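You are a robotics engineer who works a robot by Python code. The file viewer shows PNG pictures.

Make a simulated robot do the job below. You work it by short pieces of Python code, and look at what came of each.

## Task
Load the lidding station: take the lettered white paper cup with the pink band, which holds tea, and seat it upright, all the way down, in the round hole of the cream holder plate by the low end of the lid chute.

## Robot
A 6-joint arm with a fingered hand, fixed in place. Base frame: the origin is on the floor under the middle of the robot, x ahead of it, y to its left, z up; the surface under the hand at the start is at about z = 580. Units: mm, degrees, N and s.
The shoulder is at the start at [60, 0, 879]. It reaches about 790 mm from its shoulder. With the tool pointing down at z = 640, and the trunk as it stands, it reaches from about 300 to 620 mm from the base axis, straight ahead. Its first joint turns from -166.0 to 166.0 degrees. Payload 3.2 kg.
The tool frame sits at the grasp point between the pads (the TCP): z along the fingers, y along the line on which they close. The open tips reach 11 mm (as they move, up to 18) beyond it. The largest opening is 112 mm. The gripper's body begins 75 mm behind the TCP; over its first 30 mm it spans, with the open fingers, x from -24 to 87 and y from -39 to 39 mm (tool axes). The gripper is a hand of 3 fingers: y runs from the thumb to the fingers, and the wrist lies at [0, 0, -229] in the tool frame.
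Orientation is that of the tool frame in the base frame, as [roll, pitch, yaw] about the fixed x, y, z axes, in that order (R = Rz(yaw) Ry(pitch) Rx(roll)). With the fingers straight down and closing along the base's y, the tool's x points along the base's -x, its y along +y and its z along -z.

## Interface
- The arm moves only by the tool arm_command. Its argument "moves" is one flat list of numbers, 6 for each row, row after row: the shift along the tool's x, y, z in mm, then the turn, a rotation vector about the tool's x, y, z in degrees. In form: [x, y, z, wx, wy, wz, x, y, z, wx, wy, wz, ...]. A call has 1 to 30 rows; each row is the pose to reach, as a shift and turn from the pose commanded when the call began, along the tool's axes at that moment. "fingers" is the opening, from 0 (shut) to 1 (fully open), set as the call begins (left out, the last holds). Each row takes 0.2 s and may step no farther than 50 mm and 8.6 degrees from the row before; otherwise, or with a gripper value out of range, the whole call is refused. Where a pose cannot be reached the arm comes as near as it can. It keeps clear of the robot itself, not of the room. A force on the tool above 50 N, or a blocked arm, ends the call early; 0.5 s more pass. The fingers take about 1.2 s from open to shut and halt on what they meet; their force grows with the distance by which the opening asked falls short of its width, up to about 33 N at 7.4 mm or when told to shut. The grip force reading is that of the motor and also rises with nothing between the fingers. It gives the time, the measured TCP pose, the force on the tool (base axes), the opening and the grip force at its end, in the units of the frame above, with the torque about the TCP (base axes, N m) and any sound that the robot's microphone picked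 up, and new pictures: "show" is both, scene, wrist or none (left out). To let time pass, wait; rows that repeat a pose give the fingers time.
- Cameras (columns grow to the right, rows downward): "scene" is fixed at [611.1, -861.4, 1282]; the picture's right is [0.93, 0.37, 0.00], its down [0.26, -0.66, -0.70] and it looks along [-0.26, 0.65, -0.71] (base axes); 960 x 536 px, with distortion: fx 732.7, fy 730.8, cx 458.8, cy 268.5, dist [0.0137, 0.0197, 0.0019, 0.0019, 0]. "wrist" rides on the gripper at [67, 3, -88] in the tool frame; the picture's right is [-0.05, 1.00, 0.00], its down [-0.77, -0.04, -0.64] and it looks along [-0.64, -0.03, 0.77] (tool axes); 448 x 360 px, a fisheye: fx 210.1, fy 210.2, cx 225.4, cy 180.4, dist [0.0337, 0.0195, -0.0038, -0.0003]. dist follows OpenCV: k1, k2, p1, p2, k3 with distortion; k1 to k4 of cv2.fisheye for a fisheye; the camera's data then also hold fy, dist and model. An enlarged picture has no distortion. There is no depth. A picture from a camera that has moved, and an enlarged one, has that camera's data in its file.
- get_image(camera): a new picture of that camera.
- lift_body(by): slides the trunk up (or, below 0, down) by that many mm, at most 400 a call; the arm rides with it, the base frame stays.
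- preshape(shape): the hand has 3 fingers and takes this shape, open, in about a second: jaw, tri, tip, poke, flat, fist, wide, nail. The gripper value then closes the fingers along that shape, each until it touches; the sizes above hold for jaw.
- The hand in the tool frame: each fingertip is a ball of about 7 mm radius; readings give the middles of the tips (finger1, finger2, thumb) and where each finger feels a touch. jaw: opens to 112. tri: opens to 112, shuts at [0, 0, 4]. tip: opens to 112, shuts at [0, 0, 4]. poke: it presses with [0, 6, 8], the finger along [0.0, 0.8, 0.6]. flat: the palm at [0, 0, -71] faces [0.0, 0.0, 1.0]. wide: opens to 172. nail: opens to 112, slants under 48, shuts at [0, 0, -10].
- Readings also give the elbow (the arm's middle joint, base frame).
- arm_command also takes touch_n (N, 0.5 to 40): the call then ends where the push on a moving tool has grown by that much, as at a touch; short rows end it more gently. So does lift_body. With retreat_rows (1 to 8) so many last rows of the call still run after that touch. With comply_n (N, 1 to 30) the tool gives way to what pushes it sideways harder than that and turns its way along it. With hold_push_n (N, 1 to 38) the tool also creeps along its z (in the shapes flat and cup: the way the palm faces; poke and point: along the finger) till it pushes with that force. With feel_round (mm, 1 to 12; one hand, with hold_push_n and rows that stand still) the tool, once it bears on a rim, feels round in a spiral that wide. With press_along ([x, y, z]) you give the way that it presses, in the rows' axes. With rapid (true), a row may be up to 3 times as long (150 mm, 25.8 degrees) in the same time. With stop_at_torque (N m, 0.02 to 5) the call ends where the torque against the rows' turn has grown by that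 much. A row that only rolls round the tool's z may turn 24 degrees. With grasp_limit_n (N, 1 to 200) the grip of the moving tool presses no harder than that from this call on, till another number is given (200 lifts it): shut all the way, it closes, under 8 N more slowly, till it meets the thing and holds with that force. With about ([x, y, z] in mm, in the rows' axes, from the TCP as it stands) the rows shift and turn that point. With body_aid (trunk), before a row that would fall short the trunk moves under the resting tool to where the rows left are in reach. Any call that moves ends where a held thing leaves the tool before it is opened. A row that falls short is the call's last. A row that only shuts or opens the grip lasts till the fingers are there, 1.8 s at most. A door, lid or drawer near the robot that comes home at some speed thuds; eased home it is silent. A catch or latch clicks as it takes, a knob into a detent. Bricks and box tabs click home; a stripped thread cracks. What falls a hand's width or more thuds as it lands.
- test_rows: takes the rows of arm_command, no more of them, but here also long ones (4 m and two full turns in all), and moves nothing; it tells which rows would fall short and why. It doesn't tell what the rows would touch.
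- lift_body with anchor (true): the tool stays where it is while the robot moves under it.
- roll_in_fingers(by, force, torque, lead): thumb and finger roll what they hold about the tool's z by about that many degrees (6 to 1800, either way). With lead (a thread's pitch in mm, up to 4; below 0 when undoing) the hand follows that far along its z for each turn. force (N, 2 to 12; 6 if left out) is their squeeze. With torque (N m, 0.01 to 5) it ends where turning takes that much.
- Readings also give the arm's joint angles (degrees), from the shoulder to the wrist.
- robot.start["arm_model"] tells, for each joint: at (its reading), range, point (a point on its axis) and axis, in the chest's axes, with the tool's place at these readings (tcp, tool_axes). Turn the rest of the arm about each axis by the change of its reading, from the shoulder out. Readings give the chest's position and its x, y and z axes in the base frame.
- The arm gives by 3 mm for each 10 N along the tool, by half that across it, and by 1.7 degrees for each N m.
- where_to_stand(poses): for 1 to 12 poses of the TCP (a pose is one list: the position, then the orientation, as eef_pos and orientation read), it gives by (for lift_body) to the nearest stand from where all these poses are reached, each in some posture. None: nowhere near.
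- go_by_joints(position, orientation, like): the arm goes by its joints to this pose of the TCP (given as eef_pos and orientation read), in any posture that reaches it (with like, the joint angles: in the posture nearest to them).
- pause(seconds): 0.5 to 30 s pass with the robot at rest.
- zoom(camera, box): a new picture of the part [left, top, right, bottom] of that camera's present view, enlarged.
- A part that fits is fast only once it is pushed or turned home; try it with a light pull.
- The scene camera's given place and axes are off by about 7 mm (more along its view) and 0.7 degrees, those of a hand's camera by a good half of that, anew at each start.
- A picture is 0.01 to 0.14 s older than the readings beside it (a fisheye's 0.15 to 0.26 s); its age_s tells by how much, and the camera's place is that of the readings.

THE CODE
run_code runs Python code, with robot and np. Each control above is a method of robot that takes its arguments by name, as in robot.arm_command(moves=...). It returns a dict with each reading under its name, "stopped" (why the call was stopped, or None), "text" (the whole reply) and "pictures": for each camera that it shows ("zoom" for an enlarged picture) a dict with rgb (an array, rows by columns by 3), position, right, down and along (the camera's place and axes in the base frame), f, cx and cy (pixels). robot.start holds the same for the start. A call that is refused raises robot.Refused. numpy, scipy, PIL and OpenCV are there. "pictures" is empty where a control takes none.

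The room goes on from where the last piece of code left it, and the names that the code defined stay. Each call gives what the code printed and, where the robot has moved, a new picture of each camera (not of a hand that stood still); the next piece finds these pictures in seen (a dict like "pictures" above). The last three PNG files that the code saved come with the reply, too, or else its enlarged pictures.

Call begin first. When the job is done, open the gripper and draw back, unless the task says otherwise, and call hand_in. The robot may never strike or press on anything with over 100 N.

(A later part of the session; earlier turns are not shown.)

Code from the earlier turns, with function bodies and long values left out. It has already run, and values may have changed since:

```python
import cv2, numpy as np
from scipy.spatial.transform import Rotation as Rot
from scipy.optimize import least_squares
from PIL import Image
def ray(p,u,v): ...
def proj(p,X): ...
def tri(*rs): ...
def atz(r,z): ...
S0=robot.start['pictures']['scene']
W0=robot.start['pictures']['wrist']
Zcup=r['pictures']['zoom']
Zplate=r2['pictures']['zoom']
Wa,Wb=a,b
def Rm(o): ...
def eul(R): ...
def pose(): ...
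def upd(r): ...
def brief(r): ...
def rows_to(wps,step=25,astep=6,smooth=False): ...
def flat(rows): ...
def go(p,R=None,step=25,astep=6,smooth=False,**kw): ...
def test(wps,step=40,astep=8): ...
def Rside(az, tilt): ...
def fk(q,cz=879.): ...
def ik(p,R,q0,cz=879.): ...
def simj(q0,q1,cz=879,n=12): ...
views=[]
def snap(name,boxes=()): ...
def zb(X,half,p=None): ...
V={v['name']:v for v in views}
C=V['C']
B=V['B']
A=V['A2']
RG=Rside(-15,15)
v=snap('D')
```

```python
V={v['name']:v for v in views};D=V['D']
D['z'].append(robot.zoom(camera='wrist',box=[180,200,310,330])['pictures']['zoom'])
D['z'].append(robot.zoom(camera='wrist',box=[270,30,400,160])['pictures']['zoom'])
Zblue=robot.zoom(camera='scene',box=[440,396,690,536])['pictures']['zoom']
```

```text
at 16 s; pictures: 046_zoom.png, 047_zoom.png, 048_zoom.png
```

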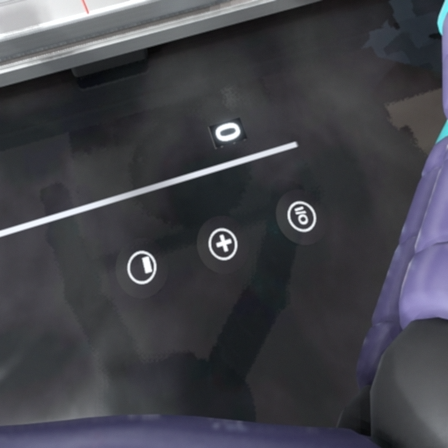

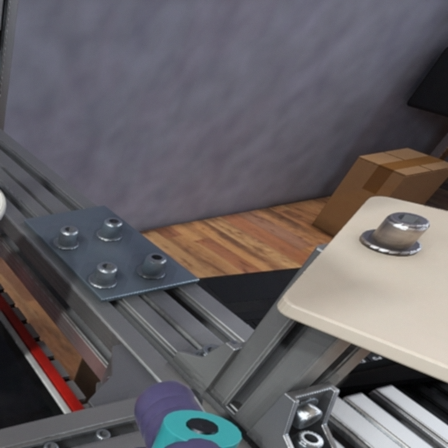

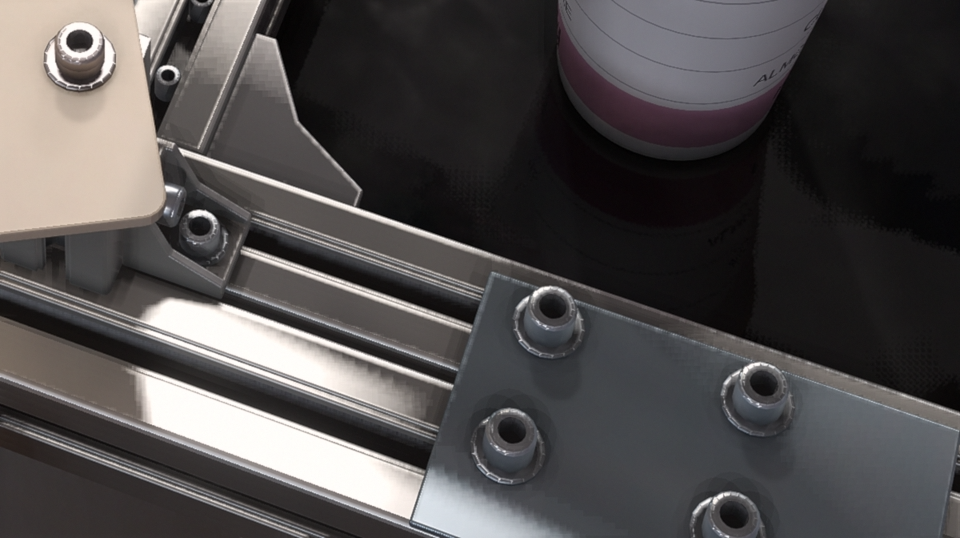

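```python
st=dict(p=np.array(robot.start['eef_pos']),R=Rm(robot.start['orientation']))
# obs: (picture, kind, u, v)
obs={
'boltR':[(Zplate,'s',696,232),(Zblue,'s',79,40),(A['z'][0],'w',88,179),(B['z'][0],'w',111,208),(C['z'][1],'w',36,179),(D['z'][3],'w',408,219),(Wb,'w',48,105)],
'boltL':[(Zplate,'s',178,267),(A['z'][0],'w',352,219),(B['z'][0],'w',371,244),(C['z'][1],'w',406,297),(Wa,'w',171,195)],
'zero':[(C['sz'],'s',794,476),(A['z'][0],'w',48,431),(D['z'][2],'w',228,131),(C['w'],'w',167,222),(W0,'w',217,117)],
'plus':[(C['sz'],'s',732,430),(D['z'][2],'w',223,244),(C['w'],'w',167,249),(W0,'w',222.5,102)],
'pow':[(C['sz'],'s',709,478),(A['z'][0],'w',91,439),(D['z'][2],'w',301,216),(C['w'],'w',186,238)],
'b1':[(Zblue,'s',552,304),(D['z'][3],'w',106,267),(B['z'][0],'w',31,209),(C['z'][0],'w',427,168),(D['z'][0],'w',433,167),(Wb,'w',123,151)],
'b3':[(Zblue,'s',511,427),(D['z'][3],'w',157,257),(B['z'][0],'w',59,183),(Wb,'w',89,152)],
'b2':[(Zblue,'s',764,381),(D['z'][3],'w',68,230)],
'b4':[(Zblue,'s',734,511),(D['z'][3],'w',115,222),(B['z'][0],'w',21,158)],
'screw':[(Zcup,'s',73,268),(C['z'][0],'w',403,396)],
}
def tipw(v,i): return v['tips'][i]@v['R'].T+v['p']
known=[(B['sz'],tipw(B,0),205,348),(B['sz'],tipw(B,2),622,289),(C['sz'],tipw(C,0),392,295),(C['sz'],tipw(C,1),392,326),(C['sz'],tipw(C,2),679,154),(D['sz'],tipw(D,0),468,385)]
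def cor(p,kind,x):
    c=x[:6] if kind=='s' else x[6:12]
    M=np.stack([p['right'],p['down'],p['along']],1)
    M2=M@Rot.from_rotvec(np.radians(c[3:])).as_matrix()
    q=dict(p);q['position']=p['position']+M@c[:3];q['right'],q['down'],q['along']=M2.T
    return q
names=list(obs)
X0=np.array([tri(*[ray(p,u,v) for p,k,u,v in obs[n]])[0] for n in names])
def sig(p,k): return 1.2 if p.get('model') is None and k=='w' else (0.8 if k=='w' else 2.0)
def res(x,pr=False):
    out=[]
    for i,n in enumerate(names):
        X=x[12+3*i:15+3*i]
        e=[(proj(cor(p,k,x),X)[0]-[u,v]) for p,k,u,v in obs[n]]
        if pr: print(n,X,[a.round(1).tolist() for a in e])
        out+= [a/sig(o[0],o[1]) for a,o in zip(e,obs[n])]
    for p,X,u,v in known:
        e=proj(cor(p,'s',x),X)[0]-[u,v]; out.append(e/4)
        if pr: print('tip',e)
    out+=[x[:3]/6,x[3:6]/0.6,x[6:9]/3.5,x[9:12]/0.4]
    return np.concatenate(out)
s=least_squares(res,np.r_[np.zeros(12),X0.ravel()],loss='soft_l1');CAL=s.x
print(np.round(CAL[:12],2).tolist());res(CAL,True);
```

```text
[-3.85, -0.17, 8.76, 0.04, -0.33, 0.49, 0.07, 1.15, 5.36, -0.09, 0.21, -0.59]
boltR [ 461.2 -507.3  716.1] [[-0.7, -0.5], [-0.3, -0.3], [0.3, -0.4], [-2.1, 1.0], [1.9, 0.2], [-0.6, 0.1], [-4.7, 3.6]]
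boltL [ 303.6 -580.5  711.3] [[0.6, 0.2], [1.7, -1.1], [-0.5, 1.6], [0.1, -0.5], [0.8, -0.5]]
zero [ 414.1 -339.1  580.9] [[-0.3, -0.2], [0.9, -0.5], [-0.2, -0.3], [-0.4, 0.1], [-0.1, -0.4]]
plus [ 379.8 -325.2  580.7] [[-0.6, 0.1], [-0.1, -0.0], [-0.0, -0.7], [0.2, -0.9]]
pow [ 380.7 -353.   580.5] [[-0.0, -0.0], [0.6, 0.3], [-0.1, -0.2], [-0.0, -0.1]]
b1 [ 580.9 -490.7  643.9] [[5.5, -1.5], [-0.5, -2.5], [-4.0, 0.2], [32.7, 32.9], [50.7, 48.3], [-1.1, 0.9]]
b3 [ 578.9 -526.7  643.8] [[-0.7, 0.6], [0.1, -0.5], [-1.1, 0.1], [0.8, -0.7]]
b2 [ 632.7 -492.2  642.7] [[0.2, -0.2], [0.2, 0.2]]
b4 [ 632.6 -527.9  643.4] [[-1.9, 1.0], [-1.4, -0.8], [-1.1, 0.1]]
screw [ 464.7 -398.   627.5] [[0.6, -0.5], [0.4, 0.1]]
tip [ 0.5 -0.3]
tip [ 1.3 -1.9]
tip [0.2 2.7]
tip [-0.4  0.7]
tip [-2.5  1.2]
tip [2.4 2.6]
at 16 s; pictures: none, as the robot has not moved
```

```python
bad=[o for o in obs['b1'] if o[2] in (427,433)]
obs['b1']=[o for o in obs['b1'] if o[2] not in (427,433)]; obs['b2']+=bad
s=least_squares(res,CAL,loss='soft_l1');CAL=s.x
print(np.round(CAL[:12],2).tolist());res(CAL,True)
cs=lambda p:cor(p,'s',CAL); cw=lambda p:cor(p,'w',CAL)
th=np.linspace(0,2*np.pi,720)
def circ(c,r): return np.stack([c[0]+r*np.cos(th),c[1]+r*np.sin(th),0*th+c[2]],1)
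def fitcirc(data,x0,fixz=None):
    def f(x):
        o=[]
        for p,pts in data:
            for u,v in pts:
                q=atz(ray(p,u,v),x[2] if fixz is None else fixz)
                o.append(np.hypot(q[0]-x[0],q[1]-x[1])-x[3])
        return np.array(o)
    s=least_squares(f,x0); print(s.x,np.round(s.fun,1)); return s.x
hole=fitcirc([(cs(Zplate),[(327,265),(574,240),(445,357),(455,148),(365,331),(540,318),(540,176),(362,187)]),
 (cw(A['z'][0]),[(150,208),(276,212),(213,150),(210,270)]),
 (cw(B['z'][0]),[(170,240),(295,238),(232,293),(232,186)]),
 (cw(C['z'][1]),[(94,240),(275,262),(200,299),(170,199)])],[385,-541,707,38])
rim=fitcirc([(cs(Zcup),[(338,180),(621,207),(463,82),(495,304)]),
 (cw(C['z'][0]),[(128,197),(314,158),(245,130),(195,225)]),
 (cw(D['z'][0]),[(109,140),(348,130),(230,82),(225,191)])],[598,-368,692,45])
base=fitcirc([(cs(Zcup),[(440,467),(385,453),(490,452)]),(cs(Zblue),[(680,159),(610,139),(740,143)]),
 (cw(C['z'][0]),[(290,381),(330,368)]),
 (cw(D['z'][0]),[(232,409),(195,400),(270,399)])],[598,-368,580,30])
```

```text
[-3.74, -0.17, 8.0, 0.02, -0.32, 0.54, 0.32, 1.39, 5.52, -0.01, 0.17, -0.61]
boltR [ 461.4 -507.6  716. ] [[-0.6, -0.6], [-0.2, -0.3], [0.5, -0.4], [-1.9, 0.8], [2.1, 0.4], [-0.6, -0.0], [-4.9, 3.9]]
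boltL [ 303.6 -580.8  711.1] [[0.9, 0.3], [1.9, -0.9], [-0.4, 1.6], [0.3, -0.4], [0.9, -0.2]]
zero [ 414.3 -339.3  580.5] [[-0.3, -0.1], [1.0, -0.3], [-0.2, -0.3], [-0.4, 0.1], [-0.1, -0.2]]
plus [ 380.  -325.4  580.3] [[-0.6, 0.1], [-0.2, -0.0], [0.0, -0.7], [0.2, -0.7]]
pow [ 380.9 -353.2  580.1] [[0.1, 0.0], [0.6, 0.5], [-0.1, -0.2], [0.0, -0.1]]
b1 [ 580.1 -491.5  642.6] [[0.3, 0.2], [0.5, 0.3], [-1.9, 1.2], [-1.6, -0.1]]
b3 [ 579.2 -527.1  643.6] [[-0.4, 0.4], [0.2, -0.2], [-0.7, 0.1], [0.7, -0.2]]
b2 [ 633.1 -492.6  642.7] [[0.9, -0.7], [0.6, 0.1], [0.6, -0.8], [-0.1, 0.9]]
b4 [ 633.  -528.4  643.2] [[-1.4, 0.7], [-1.1, -0.6], [-0.8, -0.0]]
screw [ 465.  -398.3  627.3] [[0.8, -0.6], [0.5, 0.2]]
tip [ 0.7 -0.4]
tip [ 0.9 -2.4]
tip [0.2 2.2]
tip [-0.4  0.2]
tip [-2.9  0.6]
tip [2.  1.7]
[ 383.8 -538.6  707.5   41.6] [ 0.1  0.5  0.4  0.1 -0.6  0.7 -0.4 -0.   0.4 -0.8 -1.7  0.8 -1.1  0.9
 -0.7  0.5  0.1  0.5 -0.1  0.3]
[ 588.9 -369.3  693.9   45.2] [-0.8 -0.9 -1.  -0.   0.5 -0.8  0.6  0.8 -0.8 -0.2  1.2  1.5]
[ 588.1 -369.   579.4   31.5] [ 0.3  0.4  0.2 -0.4 -0.5 -0.   1.1 -0.4 -0.1 -0.8  0.2]
at 16 s; pictures: none, as the robot has not moved
```

```python
print('lip bottom corner',tri(ray(cs(D['sz']),441,266),ray(cw(B['z'][1]),240,37),ray(cw(Wb),72,194)))
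print('lip top corner',tri(ray(cs(D['sz']),416,216),ray(cw(B['z'][1]),297,81),ray(cw(Wb),52,195)))
print('lip top far corner',tri(ray(cs(S0),509,122),ray(cw(Wb),392,187)))
# chute floor near edge
c0=tri(ray(cs(D['sz']),441,266),ray(cw(B['z'][1]),240,37))[0]
def aty(r,y):
    o,d=r; return o+d*(y-o[1])/d[1]
for u,v in [(441,266),(690,269),(950,273)]: print(aty(ray(cs(D['sz']),u,v),c0[1]))
print(aty(ray(cs(S0),880,260),c0[1]))
print('third rail end',tri(ray(cs(Zplate),622,465),ray(cw(B['z'][0]),202,222)),tri(ray(cs(Zplate),622,465),ray(cw(B['z'][0]),211,213)))
print('blue plate corner',tri(ray(cs(Zblue),492,273),ray(cw(D['z'][3]),102,299)),tri(ray(cs(Zblue),411,523),ray(cw(D['z'][3]),199,279),ray(cw(B['z'][0]),96,181)))
z1=robot.zoom(camera='wrist',box=[150,130,310,230])['pictures']['zoom']
z2=robot.zoom(camera='scene',box=[470,260,640,460])['pictures']['zoom']
z3=robot.zoom(camera='scene',box=[360,130,520,230])['pictures']['zoom']
```

```text
lip bottom corner (array([ 429.9, -434.6,  834.9]), [5.1, 2.0, 3.7])
lip top corner (array([ 414.4, -432.7,  842.9]), [2.5, 8.1, 6.3])
lip top far corner (array([ 415.9, -255. ,  850.2]), [0.6, 0.6])
[ 425.9 -436.5  831.4]
[ 504.3 -436.5  857.5]
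[ 576.4 -436.5  881.3]
[ 731.4 -436.5  932.8]
third rail end (array([ 448.9, -563.8,  640.3]), [6.4, 6.4]) (array([ 447.5, -569.9,  647.6]), [10.4, 10.4])
blue plate corner (array([ 563.2, -482.4,  632. ]), [0.1, 0.1]) (array([ 563. , -552.9,  631.7]), [0.2, 0.6, 0.7])
at 16 s; pictures: 049_zoom.png, 050_zoom.png, 051_zoom.png
```

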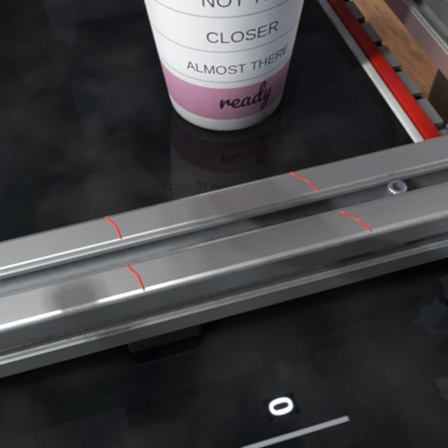

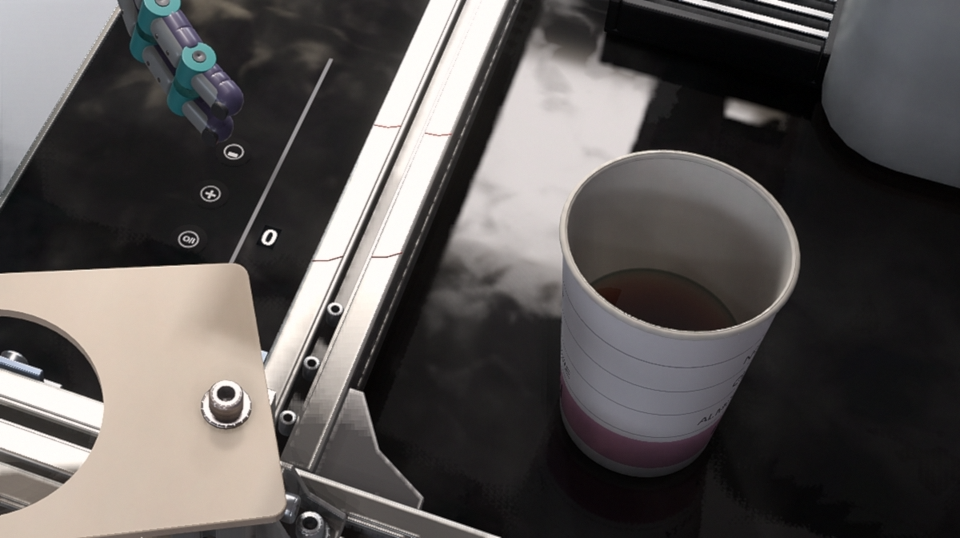

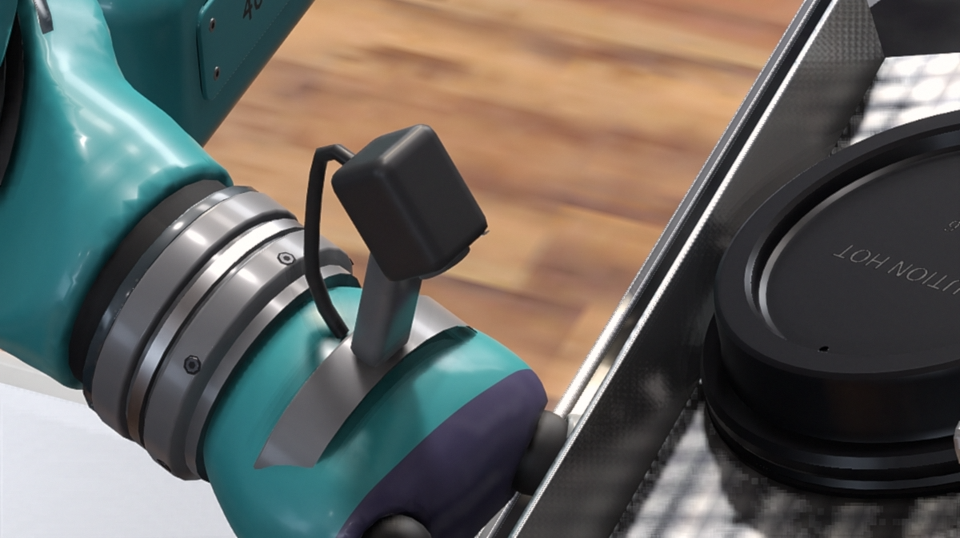

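```python
c0,e=tri(ray(cs(D['sz']),441,266),ray(cw(B['z'][1]),297,81),ray(cw(Wb),67,175));print('lip bottom',c0,e)
print('lip top',tri(ray(cs(D['sz']),416,216),ray(cw(B['z'][1]),240,37),ray(cw(Wb),52,195)))
for u,v in [(441,266),(690,269),(950,273)]: print(aty(ray(cs(D['sz']),u,v),c0[1]))
print('red marks',tri(ray(cs(z2),402,253),ray(cw(z1),291,173)),tri(ray(cs(z2),452,134),ray(cw(z1),106,217)),tri(ray(cs(z2),313,261),ray(cw(z1),372,232)),tri(ray(cs(z2),374,125),ray(cw(z1),144,290)))
def intool(r,v,y):
    o,d=r;o=v['R'].T@(o-v['p']);d=v['R'].T@d; return o+d*(y-o[1])/d[1]
for (u,vv),y in [((333,183),16),((378,168),16),((420,262),16),((390,281),16),((425,126),-10),((485,222),-10),((325,150),3),((190,478),10),((225,186),0)]:
    print((u,vv),intool(ray(cs(z3),u,vv),D,y))
print('cam centre',proj(cs(z3),cw(D['w'])['position']))
# tea level
for z in (610,620,630,640):
    print(z,[round(float(np.hypot(*(atz(ray(cs(z2),u,v),z)[:2]-rim[:2]))),1) for u,v in [(645,268),(600,279),(715,297)]],31+12*(z-580)/114)
```

```text
lip bottom [ 423.7 -433.9  827.2] [1.2, 1.7, 1.1]
lip top (array([ 417.3, -433.7,  847.1]), [0.4, 0.9, 1.2])
[ 424.8 -433.9  828.6]
[ 503.6 -433.9  854.9]
[ 576.2 -433.9  878.8]
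red marks (array([ 481.8, -363.8,  629.2]), [0.3, 0.3]) (array([ 481.9, -293.5,  629.2]), [0.3, 0.3]) (array([ 448.7, -381. ,  629.1]), [0.5, 0.5]) (array([ 448.6, -300.8,  629.4]), [0.2, 0.2])
(333, 183) [  83.6   16.  -113.4]
(378, 168) [  95.1   16.  -104.4]
(420, 262) [ 79.8  16.  -90.7]
(390, 281) [ 69.7  16.  -96.1]
(425, 126) [  83.   -10.  -111.2]
(485, 222) [ 70.2 -10.  -92.9]
(325, 150) [  74.7    3.  -124.6]
(190, 478) [ -34.1   10.  -136.8]
(225, 186) [  43.1    0.  -148. ]
cam centre [[471.  300.5]]
610 [51.4, 47.1, 49.0] 34.1578947368421
620 [43.5, 40.7, 41.7] 35.21052631578947
630 [35.7, 34.9, 34.6] 36.26315789473684
640 [28.0, 30.0, 28.1] 37.31578947368421
at 16 s; pictures: none, as the robot has not moved
```

```python
CUP=np.array([588.5,-369.2]); HOLE=np.array([383.8,-538.6])
# point models (tool frame)
cam=np.array([[x,y,z] for y in(-12,18) for x,z in[(84,-114),(95,-104),(80,-90),(88,-97),(70,-82),(76,-126),(85,-119)]],float)
ang=np.linspace(0,2*np.pi,24,endpoint=False)
body=np.concatenate([np.stack([r*np.cos(ang),r*np.sin(ang),0*ang+z],1) for r,z in[(40,-120),(42,-140),(45,-160),(52,-190),(55,-229),(50,-260)]]+[np.array([[x,y,z] for x in(-24,24) for y in(-39,0,39) for z in(-75,-95,-110)],float)])
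def fing(h): return np.array([[x,s*y,z] for x in(-19,19) for s in(-1,1) for y,z in[(h,8),(h,-20),(h-8,-45),(40,-70)]],float)
def boxd(P,c,R,h):
    q=np.abs((P-c)@R)-h
    return np.linalg.norm(np.maximum(q,0),axis=1)+np.minimum(q.max(1),0)
sl=np.radians(18.3);Rch=Rot.from_euler('y',-sl).as_matrix()
OB={'chute':(np.array([423.7,-344,826])+Rch@[200,0,30],Rch,np.array([200,91,30])),
    'rail':(np.array([465.3,-200,605]),np.eye(3),np.array([17,290,24.3])),
    'side':(np.array([600,-530,605]),np.eye(3),np.array([320,52,26])),
    'plate':(np.array([382.5,-543,705.5]),Rot.from_euler('z',24.9,degrees=True).as_matrix(),np.array([104,59,2.5])),
    'hot':(np.array([600,-200,560]),np.eye(3),np.array([270,290,20]))}
def cupmodel(Rg,drop=17):
    P=np.concatenate([np.stack([r*np.cos(ang),r*np.sin(ang),0*ang+z-114.5+drop],1) for z,r in[(0,31.5),(15,33),(30,34.5),(45,36),(60,37.5),(80,39.5),(100,41.5),(114.5,45)]])
    return P@Rg+[0,0,4]
def clear(wps,cupm=None,h=71,cz=740,q=[50,60,0,90,-30,-70,130]):
    for (p0,R0),(p1,R1) in zip(wps[:-1],wps[1:]):
        best={}
        for s in np.linspace(0,1,15):
            p=np.array(p0)*(1-s)+np.array(p1)*s;R=R0@Rot.from_rotvec(s*Rot.from_matrix(R0.T@R1).as_rotvec()).as_matrix()
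            for nm,M in [('cam',cam),('body',body),('fing',fing(h))]+([('cup',cupm)] if cupm is not None else []):
                for on,ob in OB.items():
                    d=boxd(M@R.T+p,*ob).min(); k=nm+'/'+on
                    best[k]=min(best.get(k,1e9),d)
        q,e=ik(np.array(p1),R1,q,cz)
        print(np.array(p1),q,round(e,1),{k:round(float(d)) for k,d in best.items() if d<30})
AZ=-10;TG=6
RG=Rside(AZ,TG);dG=RG[:,2]
pG=np.r_[CUP,677]-4*dG
cm=cupmodel(RG)
clear([(pose()),(pG-150*dG+[0,0,0],RG),(pG,RG)])
W=[(pG,RG),(pG+[0,0,20],RG),((560,-362,703),Rside(AZ,-6)),((520,-355,705),Rside(AZ,-6)),((505,-353,742),Rside(AZ,-6)),((440,-350,745),Rside(AZ,-6)),((345,-365,750),Rside(-25,TG)),((330,-385,830),Rside(-40,TG)),((330,-480,830),Rside(-55,TG)),((382,-535,830),Rside(-60,TG)),((382,-535,727),Rside(-60,TG))]
clear(W,cm,58)
for u,v in [(293,88),(460,85),(228,194),(547,157),(204,280),(599,230)]:
    o,d=ray(cs(B['sz']),u,v);o=B['R'].T@(o-B['p']);d=B['R'].T@d
    x=18 if u<400 else 9
    print((u,v),o+d*(x-o[0])/d[0])
r=upd(robot.arm_command(moves=[0]*6*4,fingers=84/112));brief(r);print(r['fingertips'])
v=snap('D84');v['sz']=robot.zoom(camera='scene',box=[370,200,530,320])['pictures']['zoom']
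```

```text
[ 437.7 -342.6  693.1] [ 63.2  39.2   0.  119.3 -32.4 -85.  132.6] 0.0 {}
[ 584.6 -368.5  677.4] [ 47.7  53.9   0.   88.2 -29.8 -65.1 134.8] 0.0 {'body/rail': 21, 'fing/plate': 28}
[ 584.6 -368.5  697.4] [ 47.7  51.2   0.   88.6 -31.6 -63.2 136.3] 0.0 {'body/rail': 21, 'cup/hot': 0}
[ 560 -362  703] [ 49.5  54.4   0.   94.3 -16.9 -85.5 135.2] 0.0 {'body/rail': 21, 'cup/hot': 19}
[ 520 -355  705] [ 53.3  50.6   0.  103.5 -16.9 -92.2 135.3] 0.0 {'body/rail': 21, 'cup/rail': 22, 'cup/hot': 22}
[ 505 -353  742] [ 54.9  43.6   0.  107.6 -19.8 -90.2 137.2] 0.0 {'cam/chute': 19, 'cup/rail': 19, 'cup/hot': 24}
[ 440 -350  745] [ 63.4  39.3   0.  117.4 -23.6 -98.5 138.9] 0.0 {'cam/chute': 19, 'cup/rail': 12}
[ 345 -365  750] [ 73.7  22.7   0.  133.7 -29.8 -81.7 132.2] 0.0 {'cup/rail': 17}
[ 330 -385  830] [ 68.3   5.7   0.  134.  -22.6 -58.1 129.2] 0.0 {}
[ 330 -480  830] [ 64.7  16.5   0.  118.3  -3.1 -46.2 112.8] 0.0 {'cup/plate': 24}
[ 382 -535  830] [ 58.5  28.1   0.   99.2  12.3 -36.3  96.9] 0.0 {'cup/plate': 24}
[ 382 -535  727] [ 58.5  40.4   0.  103.9  17.1 -56.4 103.8] 0.0 {'body/plate': 22, 'fing/plate': -1, 'cup/side': -2, 'cup/plate': -1}
(293, 88) [ 18.   24.7 -72.4]
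(460, 85) [  9.  -25.6 -70. ]
(228, 194) [ 18.   48.3 -39.8]
(547, 157) [  9.  -48.2 -40.4]
(204, 280) [ 18.   58.5 -12.9]
(599, 230) [  9.  -59.6 -12.9]
t 17.7 pos [420.6, -318.1, 704.1] ori [179.8, -75.0, -14.9] F [-0.1, -0.3, 0.5] T [0.01, -0.01, 0.02] w 82.4 gf 0.1 J [60.6, 46.5, 0.0, 127.3, -22.6, -83.9, 118.8] chest z 840.4 stopped None
[[10.5, 48.6, 4.5], [-9.7, 48.5, 3.7], [0.3, -49.7, 3.8]]
at 18 s; pictures: scene, wrist, 055_zoom.png
```

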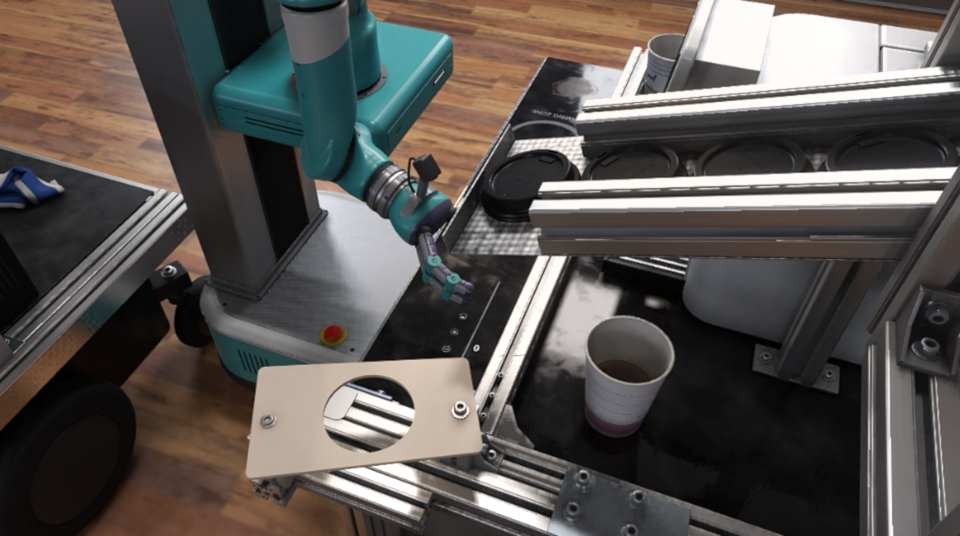

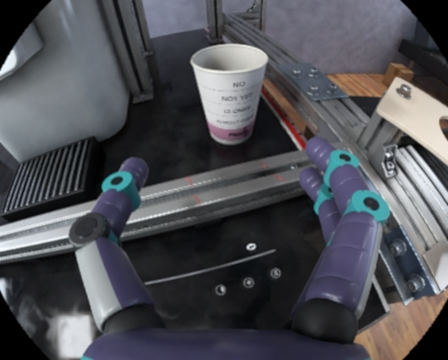

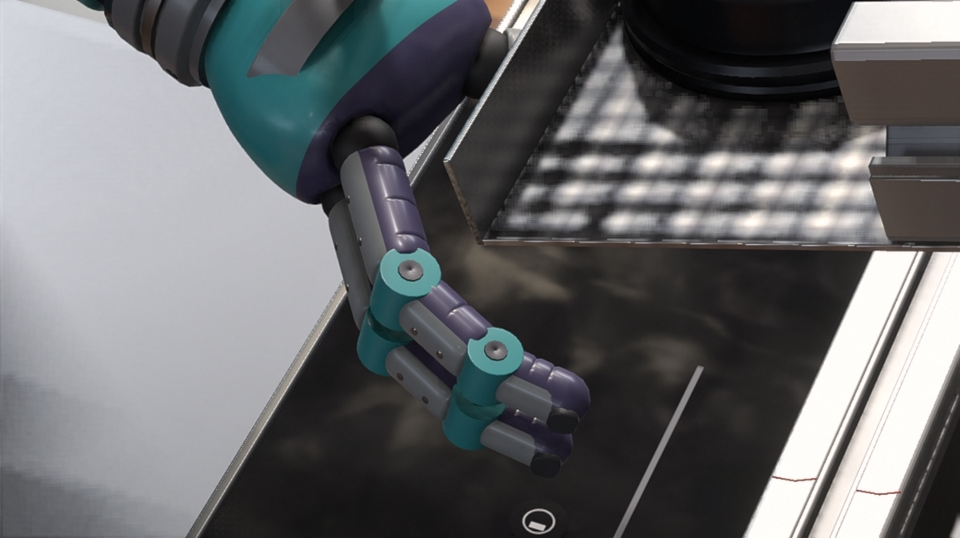

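```python
TG=8;RG=Rside(AZ,TG);dG=RG[:,2]
pG=np.r_[CUP,677]-4*dG
r=upd(robot.arm_command(moves=[0]*6*3,fingers=1.0))
brief(upd(robot.lift_body(by=-90,anchor=True)))
go(pG-140*dG,RG,smooth=True,step=20)
go(pG-75*dG,RG,smooth=True,step=15)
brief(upd(robot.pause(seconds=0.7)))
v=snap('E');zb([588,-369,660],95)
v['sz']=robot.zoom(camera='scene',box=[440,270,720,450])['pictures']['zoom']
```

```text
t 20.9 pos [420.7, -318.5, 704.7] ori [179.8, -75.1, -14.9] F [0.4, -0.1, 0.1] T [0.01, 0.02, 0.02] w 111.5 gf 0.1 J [60.6, 28.3, 0.0, 129.6, -32.7, -71.1, 127.5] chest z 749.3 stopped None
t 22.0 pos [446.9, -344.7, 697.9] ori [180.0, -82.1, -9.8] F [0.6, -0.6, -0.5] T [0.0, 0.02, -0.02] w 111.5 gf 0.0 J [61.6, 39.3, 0.0, 117.7, -33.5, -81.0, 132.3] chest z 749.4 stopped None
t 23.8 pos [511.5, -356.1, 687.6] ori [-180.0, -82.1, -10.1] F [-0.3, -0.3, -0.8] T [0.0, 0.01, -0.03] w 111.5 gf 0.0 J [54.1, 45.6, 0.0, 105.6, -30.5, -73.3, 132.7] chest z 749.4 stopped None
t 24.5 pos [511.4, -356.1, 687.7] ori [179.9, -82.1, -10.1] F [0.5, -0.1, 0.6] T [-0.01, 0.01, 0.0] w 111.5 gf 0.1 J [54.1, 45.5, 0.0, 105.6, -30.5, -73.4, 132.6] chest z 749.4 stopped None
at 25 s; pictures: scene, wrist, 064_zoom.png, 065_zoom.png
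```

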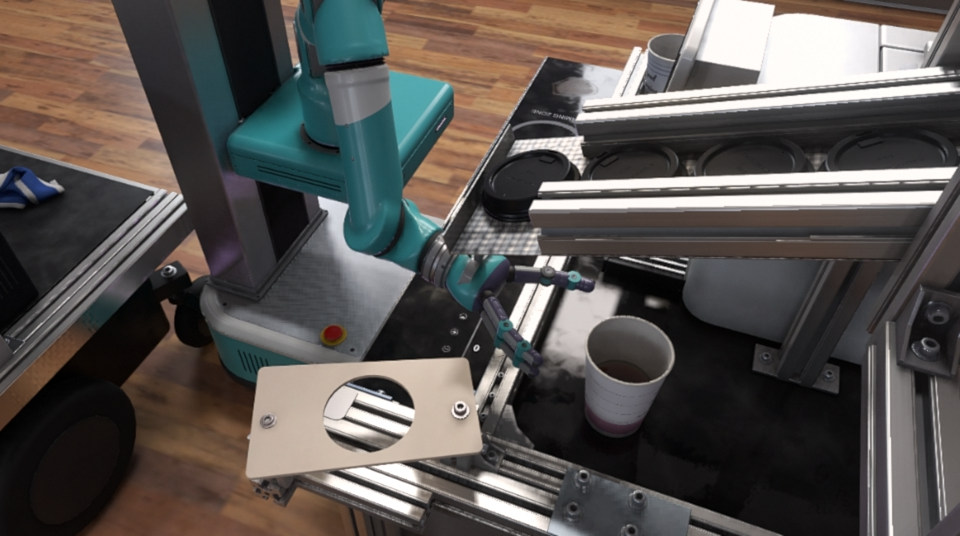

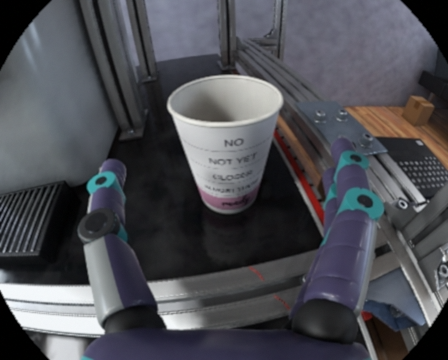

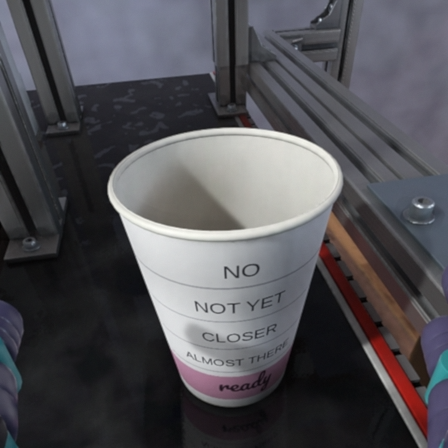

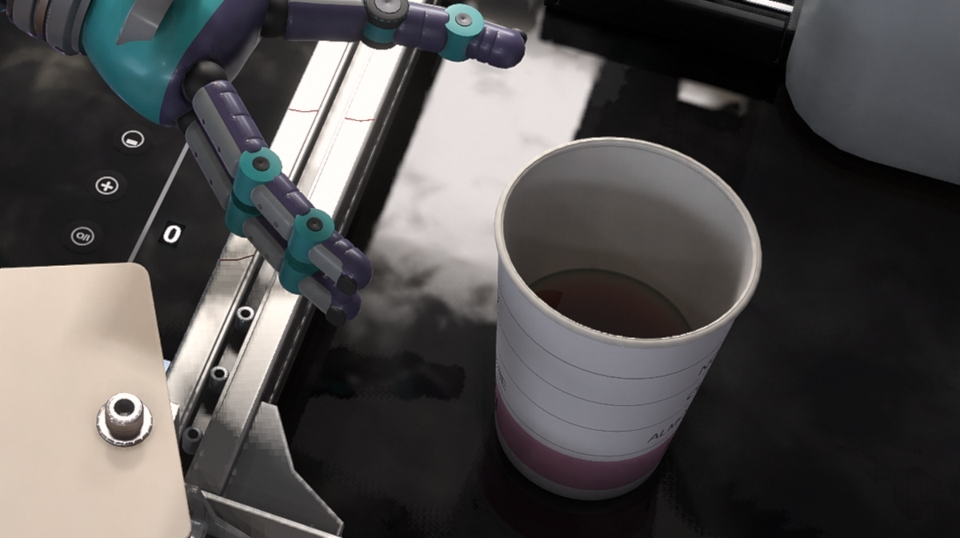

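```python
E=views[-1]
rim2=fitcirc([(cs(E['sz']),[(495,230),(762,260),(610,137),(640,348)]),
 (cw(E['z'][0]),[(107,190),(344,181),(230,127),(222,241)]),
 (cw(D['z'][0]),[(109,140),(348,130),(230,82),(225,191)])],[598,-368,692,45])
T=E['tips']@E['R'].T+E['p'];print(proj(cs(E['sz']),T),proj(cw(E['w']),T))
def overlay(p,curves,name,scale=2):
    im=cv2.resize(np.ascontiguousarray(p['rgb']),None,fx=scale,fy=scale,interpolation=cv2.INTER_CUBIC)
    for P,col in curves:
        for u,v in proj(p,P):
            if abs(u)<5000 and abs(v)<5000: cv2.circle(im,(int(round((u+.5)*scale-.5)),int(round((v+.5)*scale-.5))),1,col,-1)
    Image.fromarray(im).save(name)
overlay(cw(E['z'][0]),[(circ([588.5,-369.2,692.5],45.5)[::8],(255,0,0)),(circ([588.5,-369.2,580],31.5)[::12],(0,255,0))],'o1.png')
```

```text
[ 588.7 -370.   693.8   45.3] [-1.4 -0.7 -0.5 -0.3 -1.   0.   0.7  2.1 -0.2 -1.   1.3  1.1]
[[345.3 270.6]
 [337.5 302.3]
 [499.2  48.5]] [[344.9 150.4]
 [332.3 180. ]
 [111.9 173. ]]
at 25 s; pictures: o1.png
```

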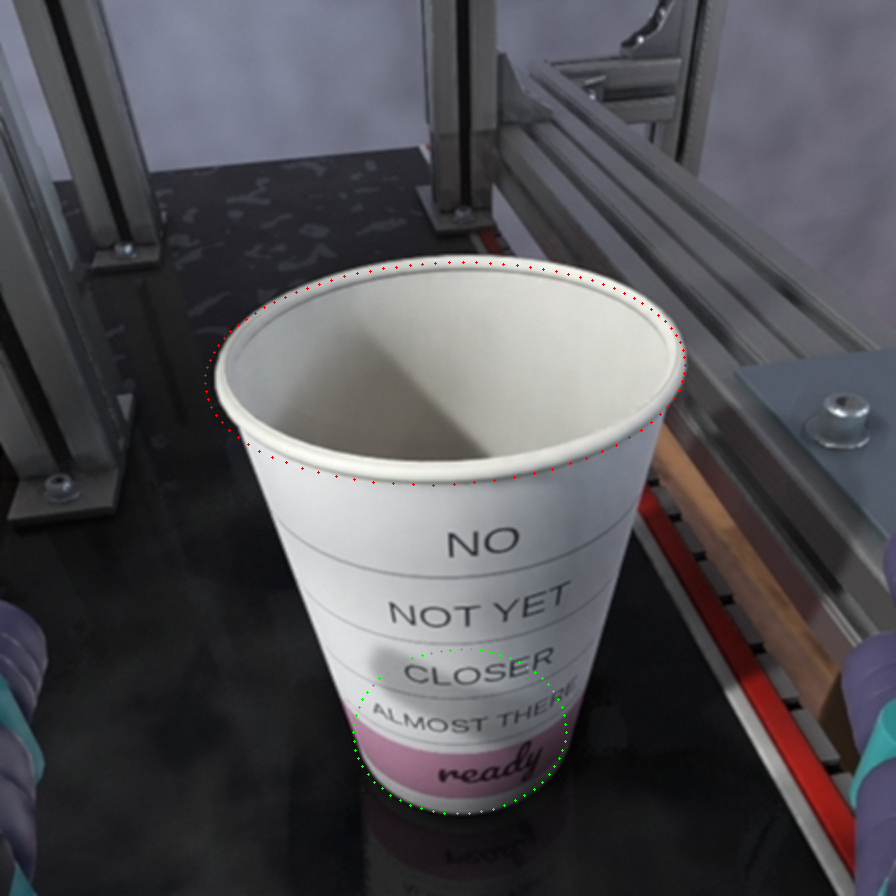

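```python
CUP=np.array([589.0,-369.8])
pG=np.r_[CUP,677.5]-3*dG
go(pG,RG,step=8,touch_n=4)
brief(upd(robot.pause(seconds=0.7)))
v=snap('F');zb([588,-369,680],130)
v['sz']=robot.zoom(camera='scene',box=[500,280,720,450])['pictures']['zoom']
print(v['tips']@v['R'].T+v['p'])
```

```text
t 28.1 pos [586.9, -368.9, 678.3] ori [-179.9, -82.0, -10.2] F [-0.6, 0.8, -0.6] T [-0.06, -0.01, -0.02] w 111.5 gf 0.0 J [47.1, 54.2, 0.0, 87.7, -31.1, -62.4, 134.5] chest z 749.4 stopped None
t 28.8 pos [586.9, -369.0, 678.2] ori [179.9, -82.1, -10.1] F [-1.0, -0.3, 0.3] T [-0.01, 0.01, -0.02] w 111.5 gf 0.0 J [47.1, 54.2, 0.0, 87.6, -31.1, -62.4, 134.4] chest z 749.4 stopped None
[[ 580.9 -432.8  687.8]
 [ 578.9 -431.1  667.2]
 [ 601.1 -306.6  677.6]]
at 29 s; pictures: scene, wrist, 071_zoom.png, 072_zoom.png
```

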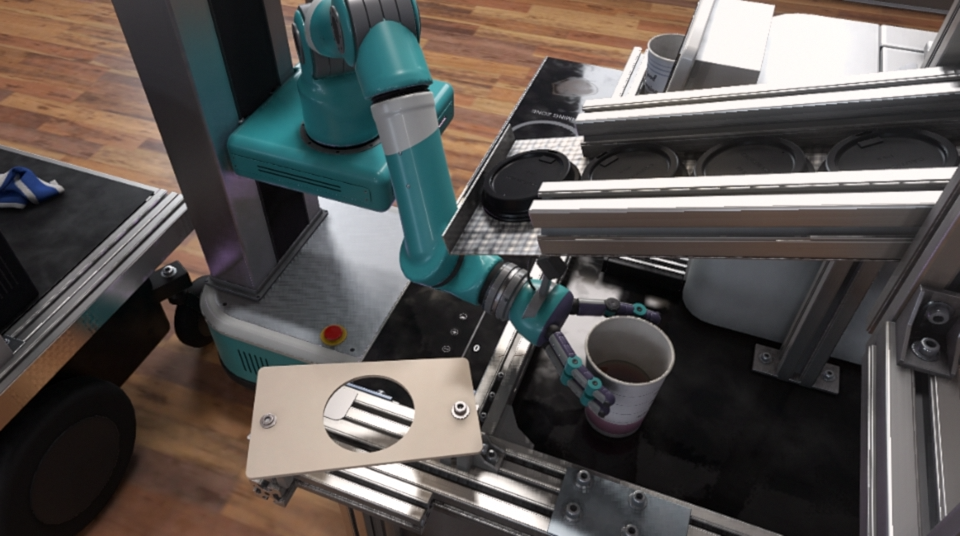

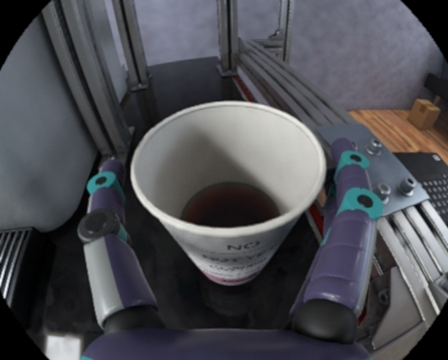

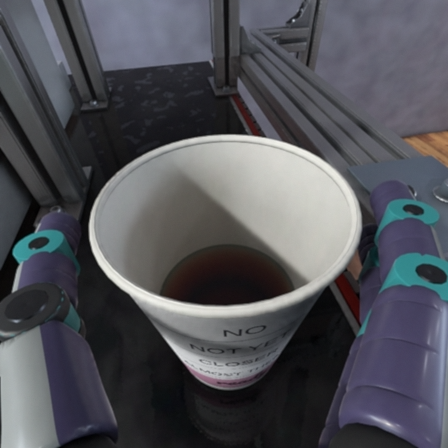

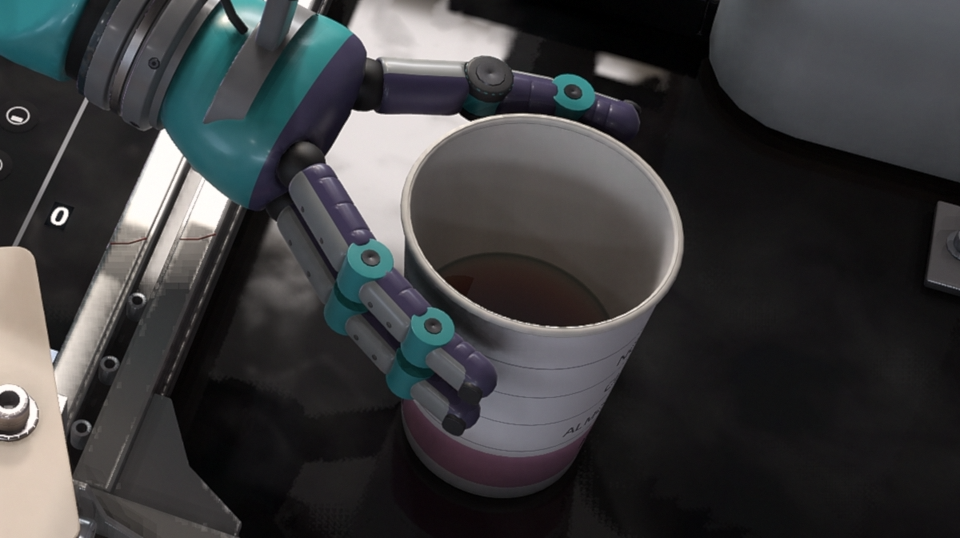

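```python
r=upd(robot.arm_command(moves=[0]*6*3,fingers=96/112,grasp_limit_n=5));brief(r)
r=upd(robot.arm_command(moves=[0]*6*6,fingers=0,grasp_limit_n=5));print(r['text'])
r=upd(robot.pause(seconds=1));print(r['text'])
v=snap('G');zb([588,-369,680],130)
v['sz']=robot.zoom(camera='scene',box=[500,280,720,450])['pictures']['zoom']
```

```text
t 30.3 pos [586.9, -369.0, 678.2] ori [179.9, -82.1, -10.1] F [0.6, -0.6, 0.3] T [0.02, 0.0, 0.01] w 94.4 gf 0.1 J [47.1, 54.2, 0.0, 87.6, -31.1, -62.4, 134.4] chest z 749.4 stopped None
clock: 32.3
eef_pos: [586.9, -369.0, 678.1]
orientation: [-180.0, -82.1, -10.2]
wrist_force: [-0.8, -1.4, -0.2]
mean force: [-0.05, -0.35, -0.17]
ft_torque: [0.02, 0.05, -0.02]
grip_width: 73.2
grip_force: 5.1
shape: jaw
fingertips: [[9.7, 42.9, 3.9], [-10.2, 42.2, 5.0], [0.0, -45.9, 3.8]]
touch: [[10.7, 38.6, 3.2], [-9.4, 37.0, 2.4], [1.6, -40.7, 0.3]]
joint angles: [47.1, 54.2, 0.0, 87.6, -31.1, -62.4, 134.5]
elbow: [237.1, -189.9, 891.4]
joints allow a turn about the tool's z of: [30.0, -300.0]
trunk travel left (down, up): [-232.0, 358.0]
chest position: [-1.2, 0.8, 749.4]
chest axes: [[1.0, 0.0, 0.0], [0.0, 1.0, 0.0001], [0.0, -0.0001, 1.0]]
clock: 33.3
eef_pos: [587.0, -369.1, 678.1]
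orientation: [179.9, -82.1, -10.1]
wrist_force: [-0.3, -0.7, 0.1]
mean force: [-0.08, -0.13, -0.13]
ft_torque: [0.0, 0.0, -0.02]
grip_width: 70.8
grip_force: 4.7
shape: jaw
fingertips: [[9.6, 42.3, 4.2], [-9.6, 41.0, 3.6], [0.3, -44.2, 2.8]]
touch: [[9.6, 37.5, 2.6], [-8.8, 35.9, 3.0], [0.1, -39.8, 0.2]]
joint angles: [47.1, 54.3, 0.0, 87.6, -31.1, -62.4, 134.4]
elbow: [237.1, -189.9, 891.4]
trunk travel left (down, up): [-232.0, 358.0]
chest position: [-1.2, 0.8, 749.4]
chest axes: [[1.0, 0.0, 0.0], [0.0, 1.0, 0.0001], [0.0, -0.0001, 1.0]]
at 33 s; pictures: scene, wrist, 079_zoom.png, 080_zoom.png
```

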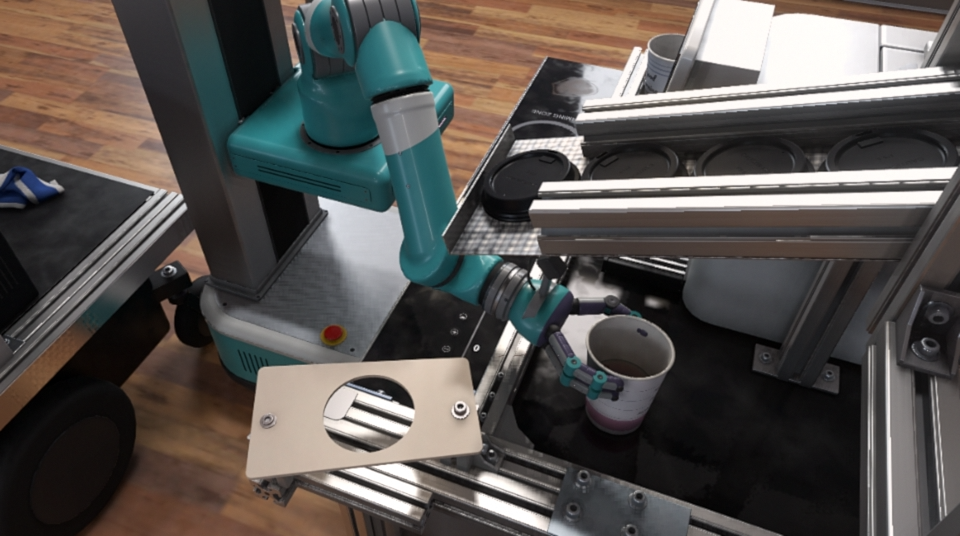

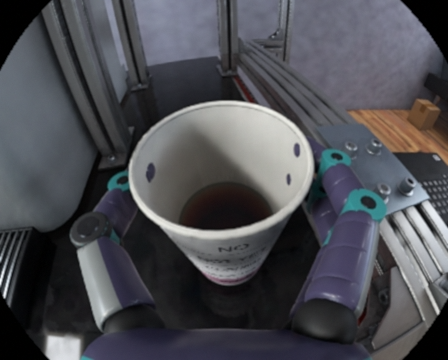

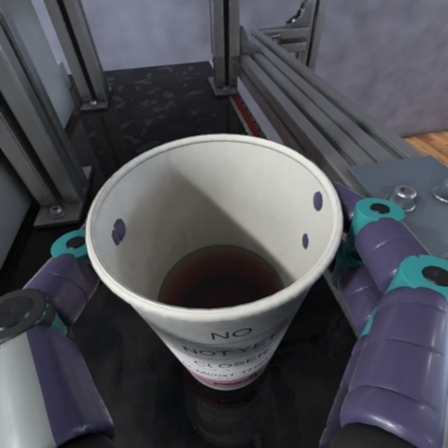

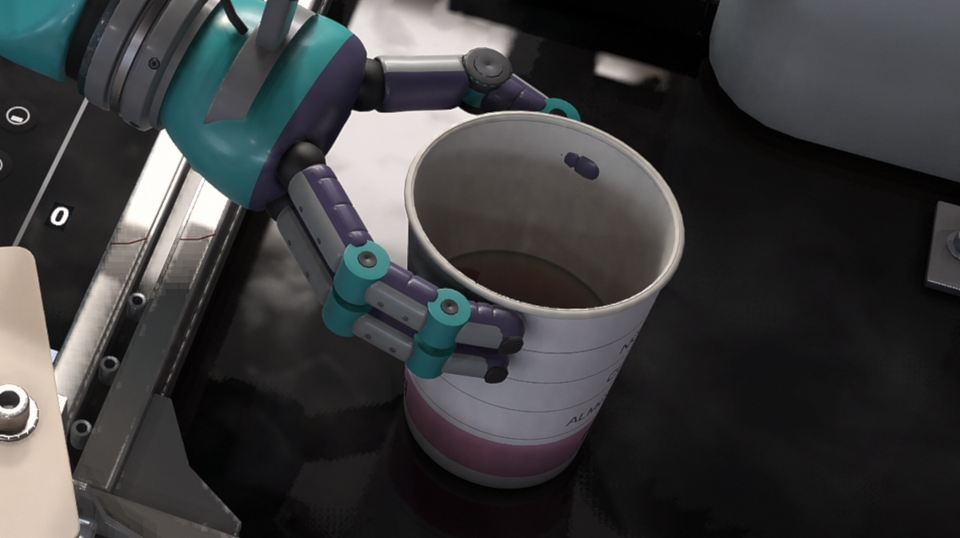

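```python
r=upd(robot.arm_command(moves=[0]*6*4,fingers=0,grasp_limit_n=3.5));brief(r);print(r['fingertips'],r.get('touch'))
for i in range(2):
    r=upd(robot.pause(seconds=1));brief(r);print(r['fingertips'],r.get('touch'))
v=snap('G2');zb([588,-369,680],130)
v['sz']=robot.zoom(camera='scene',box=[500,280,720,450])['pictures']['zoom']
```

```text
t 34.2 pos [586.9, -369.0, 678.1] ori [-180.0, -82.1, -10.1] F [-0.5, 0.0, 0.2] T [0.02, -0.03, -0.03] w 70.8 gf 3.9 J [47.1, 54.3, 0.0, 87.6, -31.1, -62.4, 134.5] chest z 749.4 stopped None
[[9.6, 42.3, 4.2], [-10.0, 40.5, 3.2], [0.1, -45.2, 4.4]] [[10.6, 35.7, 3.2], [-9.3, 34.4, 3.3], [1.2, -40.5, 0.3]]
t 35.2 pos [586.9, -369.0, 678.1] ori [-180.0, -82.1, -10.1] F [0.2, -0.5, -0.4] T [-0.01, -0.01, 0.0] w 70.5 gf 3.4 J [47.1, 54.3, 0.0, 87.6, -31.1, -62.4, 134.5] chest z 749.4 stopped None
[[9.6, 42.3, 4.2], [-10.0, 40.5, 3.2], [0.1, -45.2, 4.4]] [[10.6, 35.9, 2.3], [-9.1, 35.2, 2.6], [1.6, -40.0, -0.8]]
t 36.2 pos [586.9, -369.0, 678.1] ori [-180.0, -82.1, -10.1] F [0.2, -0.1, -0.2] T [-0.01, -0.02, 0.01] w 70.5 gf 3.1 J [47.1, 54.3, 0.0, 87.6, -31.1, -62.4, 134.5] chest z 749.4 stopped None
[[9.6, 42.3, 4.2], [-10.0, 40.5, 3.2], [0.1, -45.2, 4.4]] [[10.9, 36.8, 3.0], [-8.7, 36.9, 2.5], [0.9, -39.9, 0.0]]
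at 36 s; pictures: scene, wrist, 087_zoom.png, 088_zoom.png
```

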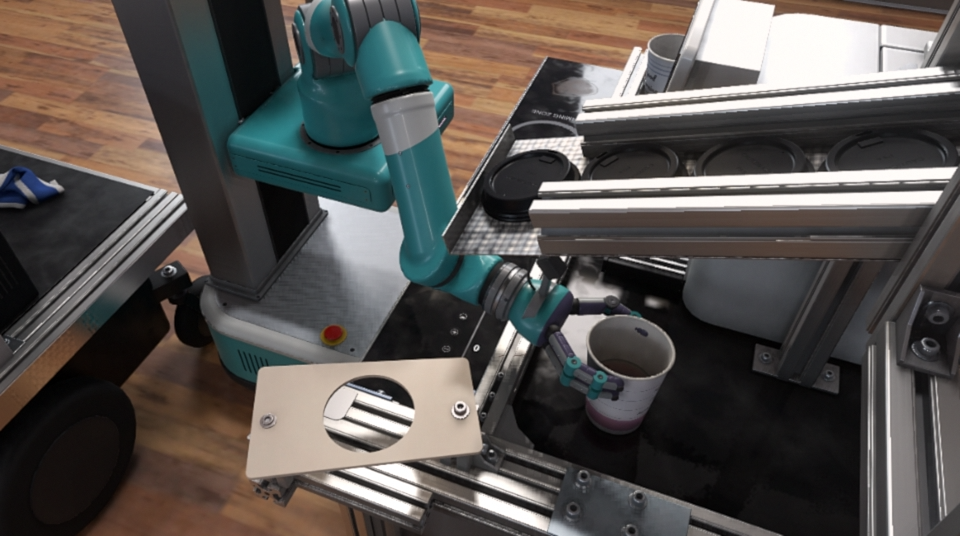

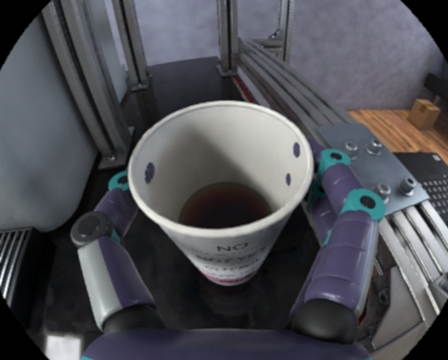

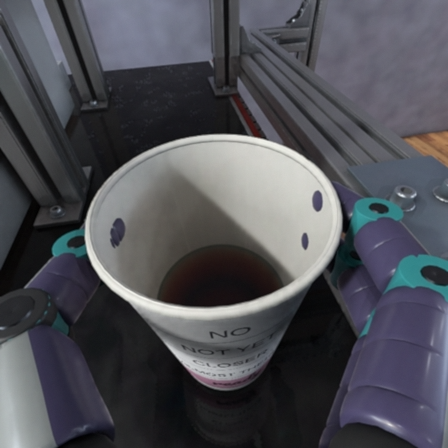

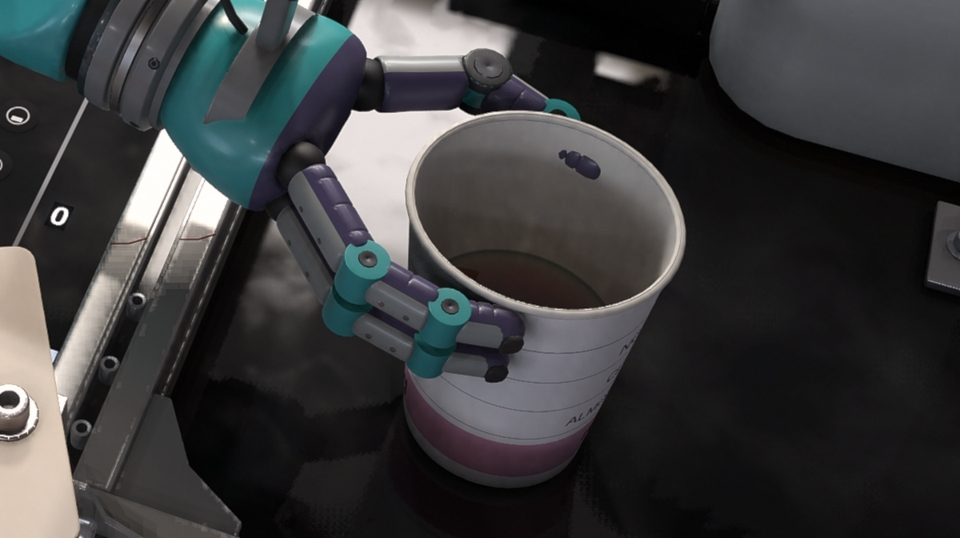

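```python
p0,_=pose()
go(p0+[0,0,20],RG,step=3,smooth=True)
r=upd(robot.pause(seconds=1));print(r['text'])
v=snap('H');zb([588,-369,700],130)
v['sz']=robot.zoom(camera='scene',box=[500,270,720,450])['pictures']['zoom']
```

```text
t 38.5 pos [588.0, -369.6, 697.6] ori [179.0, -81.8, -9.0] F [-1.2, -0.8, -2.4] T [0.01, 0.01, -0.02] w 70.2 gf 3.4 J [47.3, 51.8, 0.0, 87.6, -33.8, -60.4, 136.3] chest z 749.4 stopped None
clock: 39.6
eef_pos: [588.1, -369.5, 697.4]
orientation: [179.1, -81.8, -9.0]
wrist_force: [-0.3, -0.1, -2.0]
mean force: [-0.06, 0.09, -1.59]
ft_torque: [-0.01, -0.03, -0.02]
grip_width: 70.2
grip_force: 3.5
shape: jaw
fingertips: [[10.7, 41.5, 4.5], [-10.0, 40.5, 3.2], [0.1, -45.2, 4.4]]
touch: [[11.6, 37.2, 2.7], [-9.9, 35.2, 2.7], [1.0, -40.7, -3.1]]
joint angles: [47.3, 51.8, 0.0, 87.6, -33.7, -60.4, 136.3]
elbow: [231.8, -188.7, 909.4]
trunk travel left (down, up): [-232.0, 358.0]
chest position: [-1.1, 0.8, 749.4]
chest axes: [[1.0, 0.0, -0.0001], [0.0, 1.0, 0.0001], [0.0001, -0.0001, 1.0]]
at 40 s; pictures: scene, wrist, 094_zoom.png, 095_zoom.png
```

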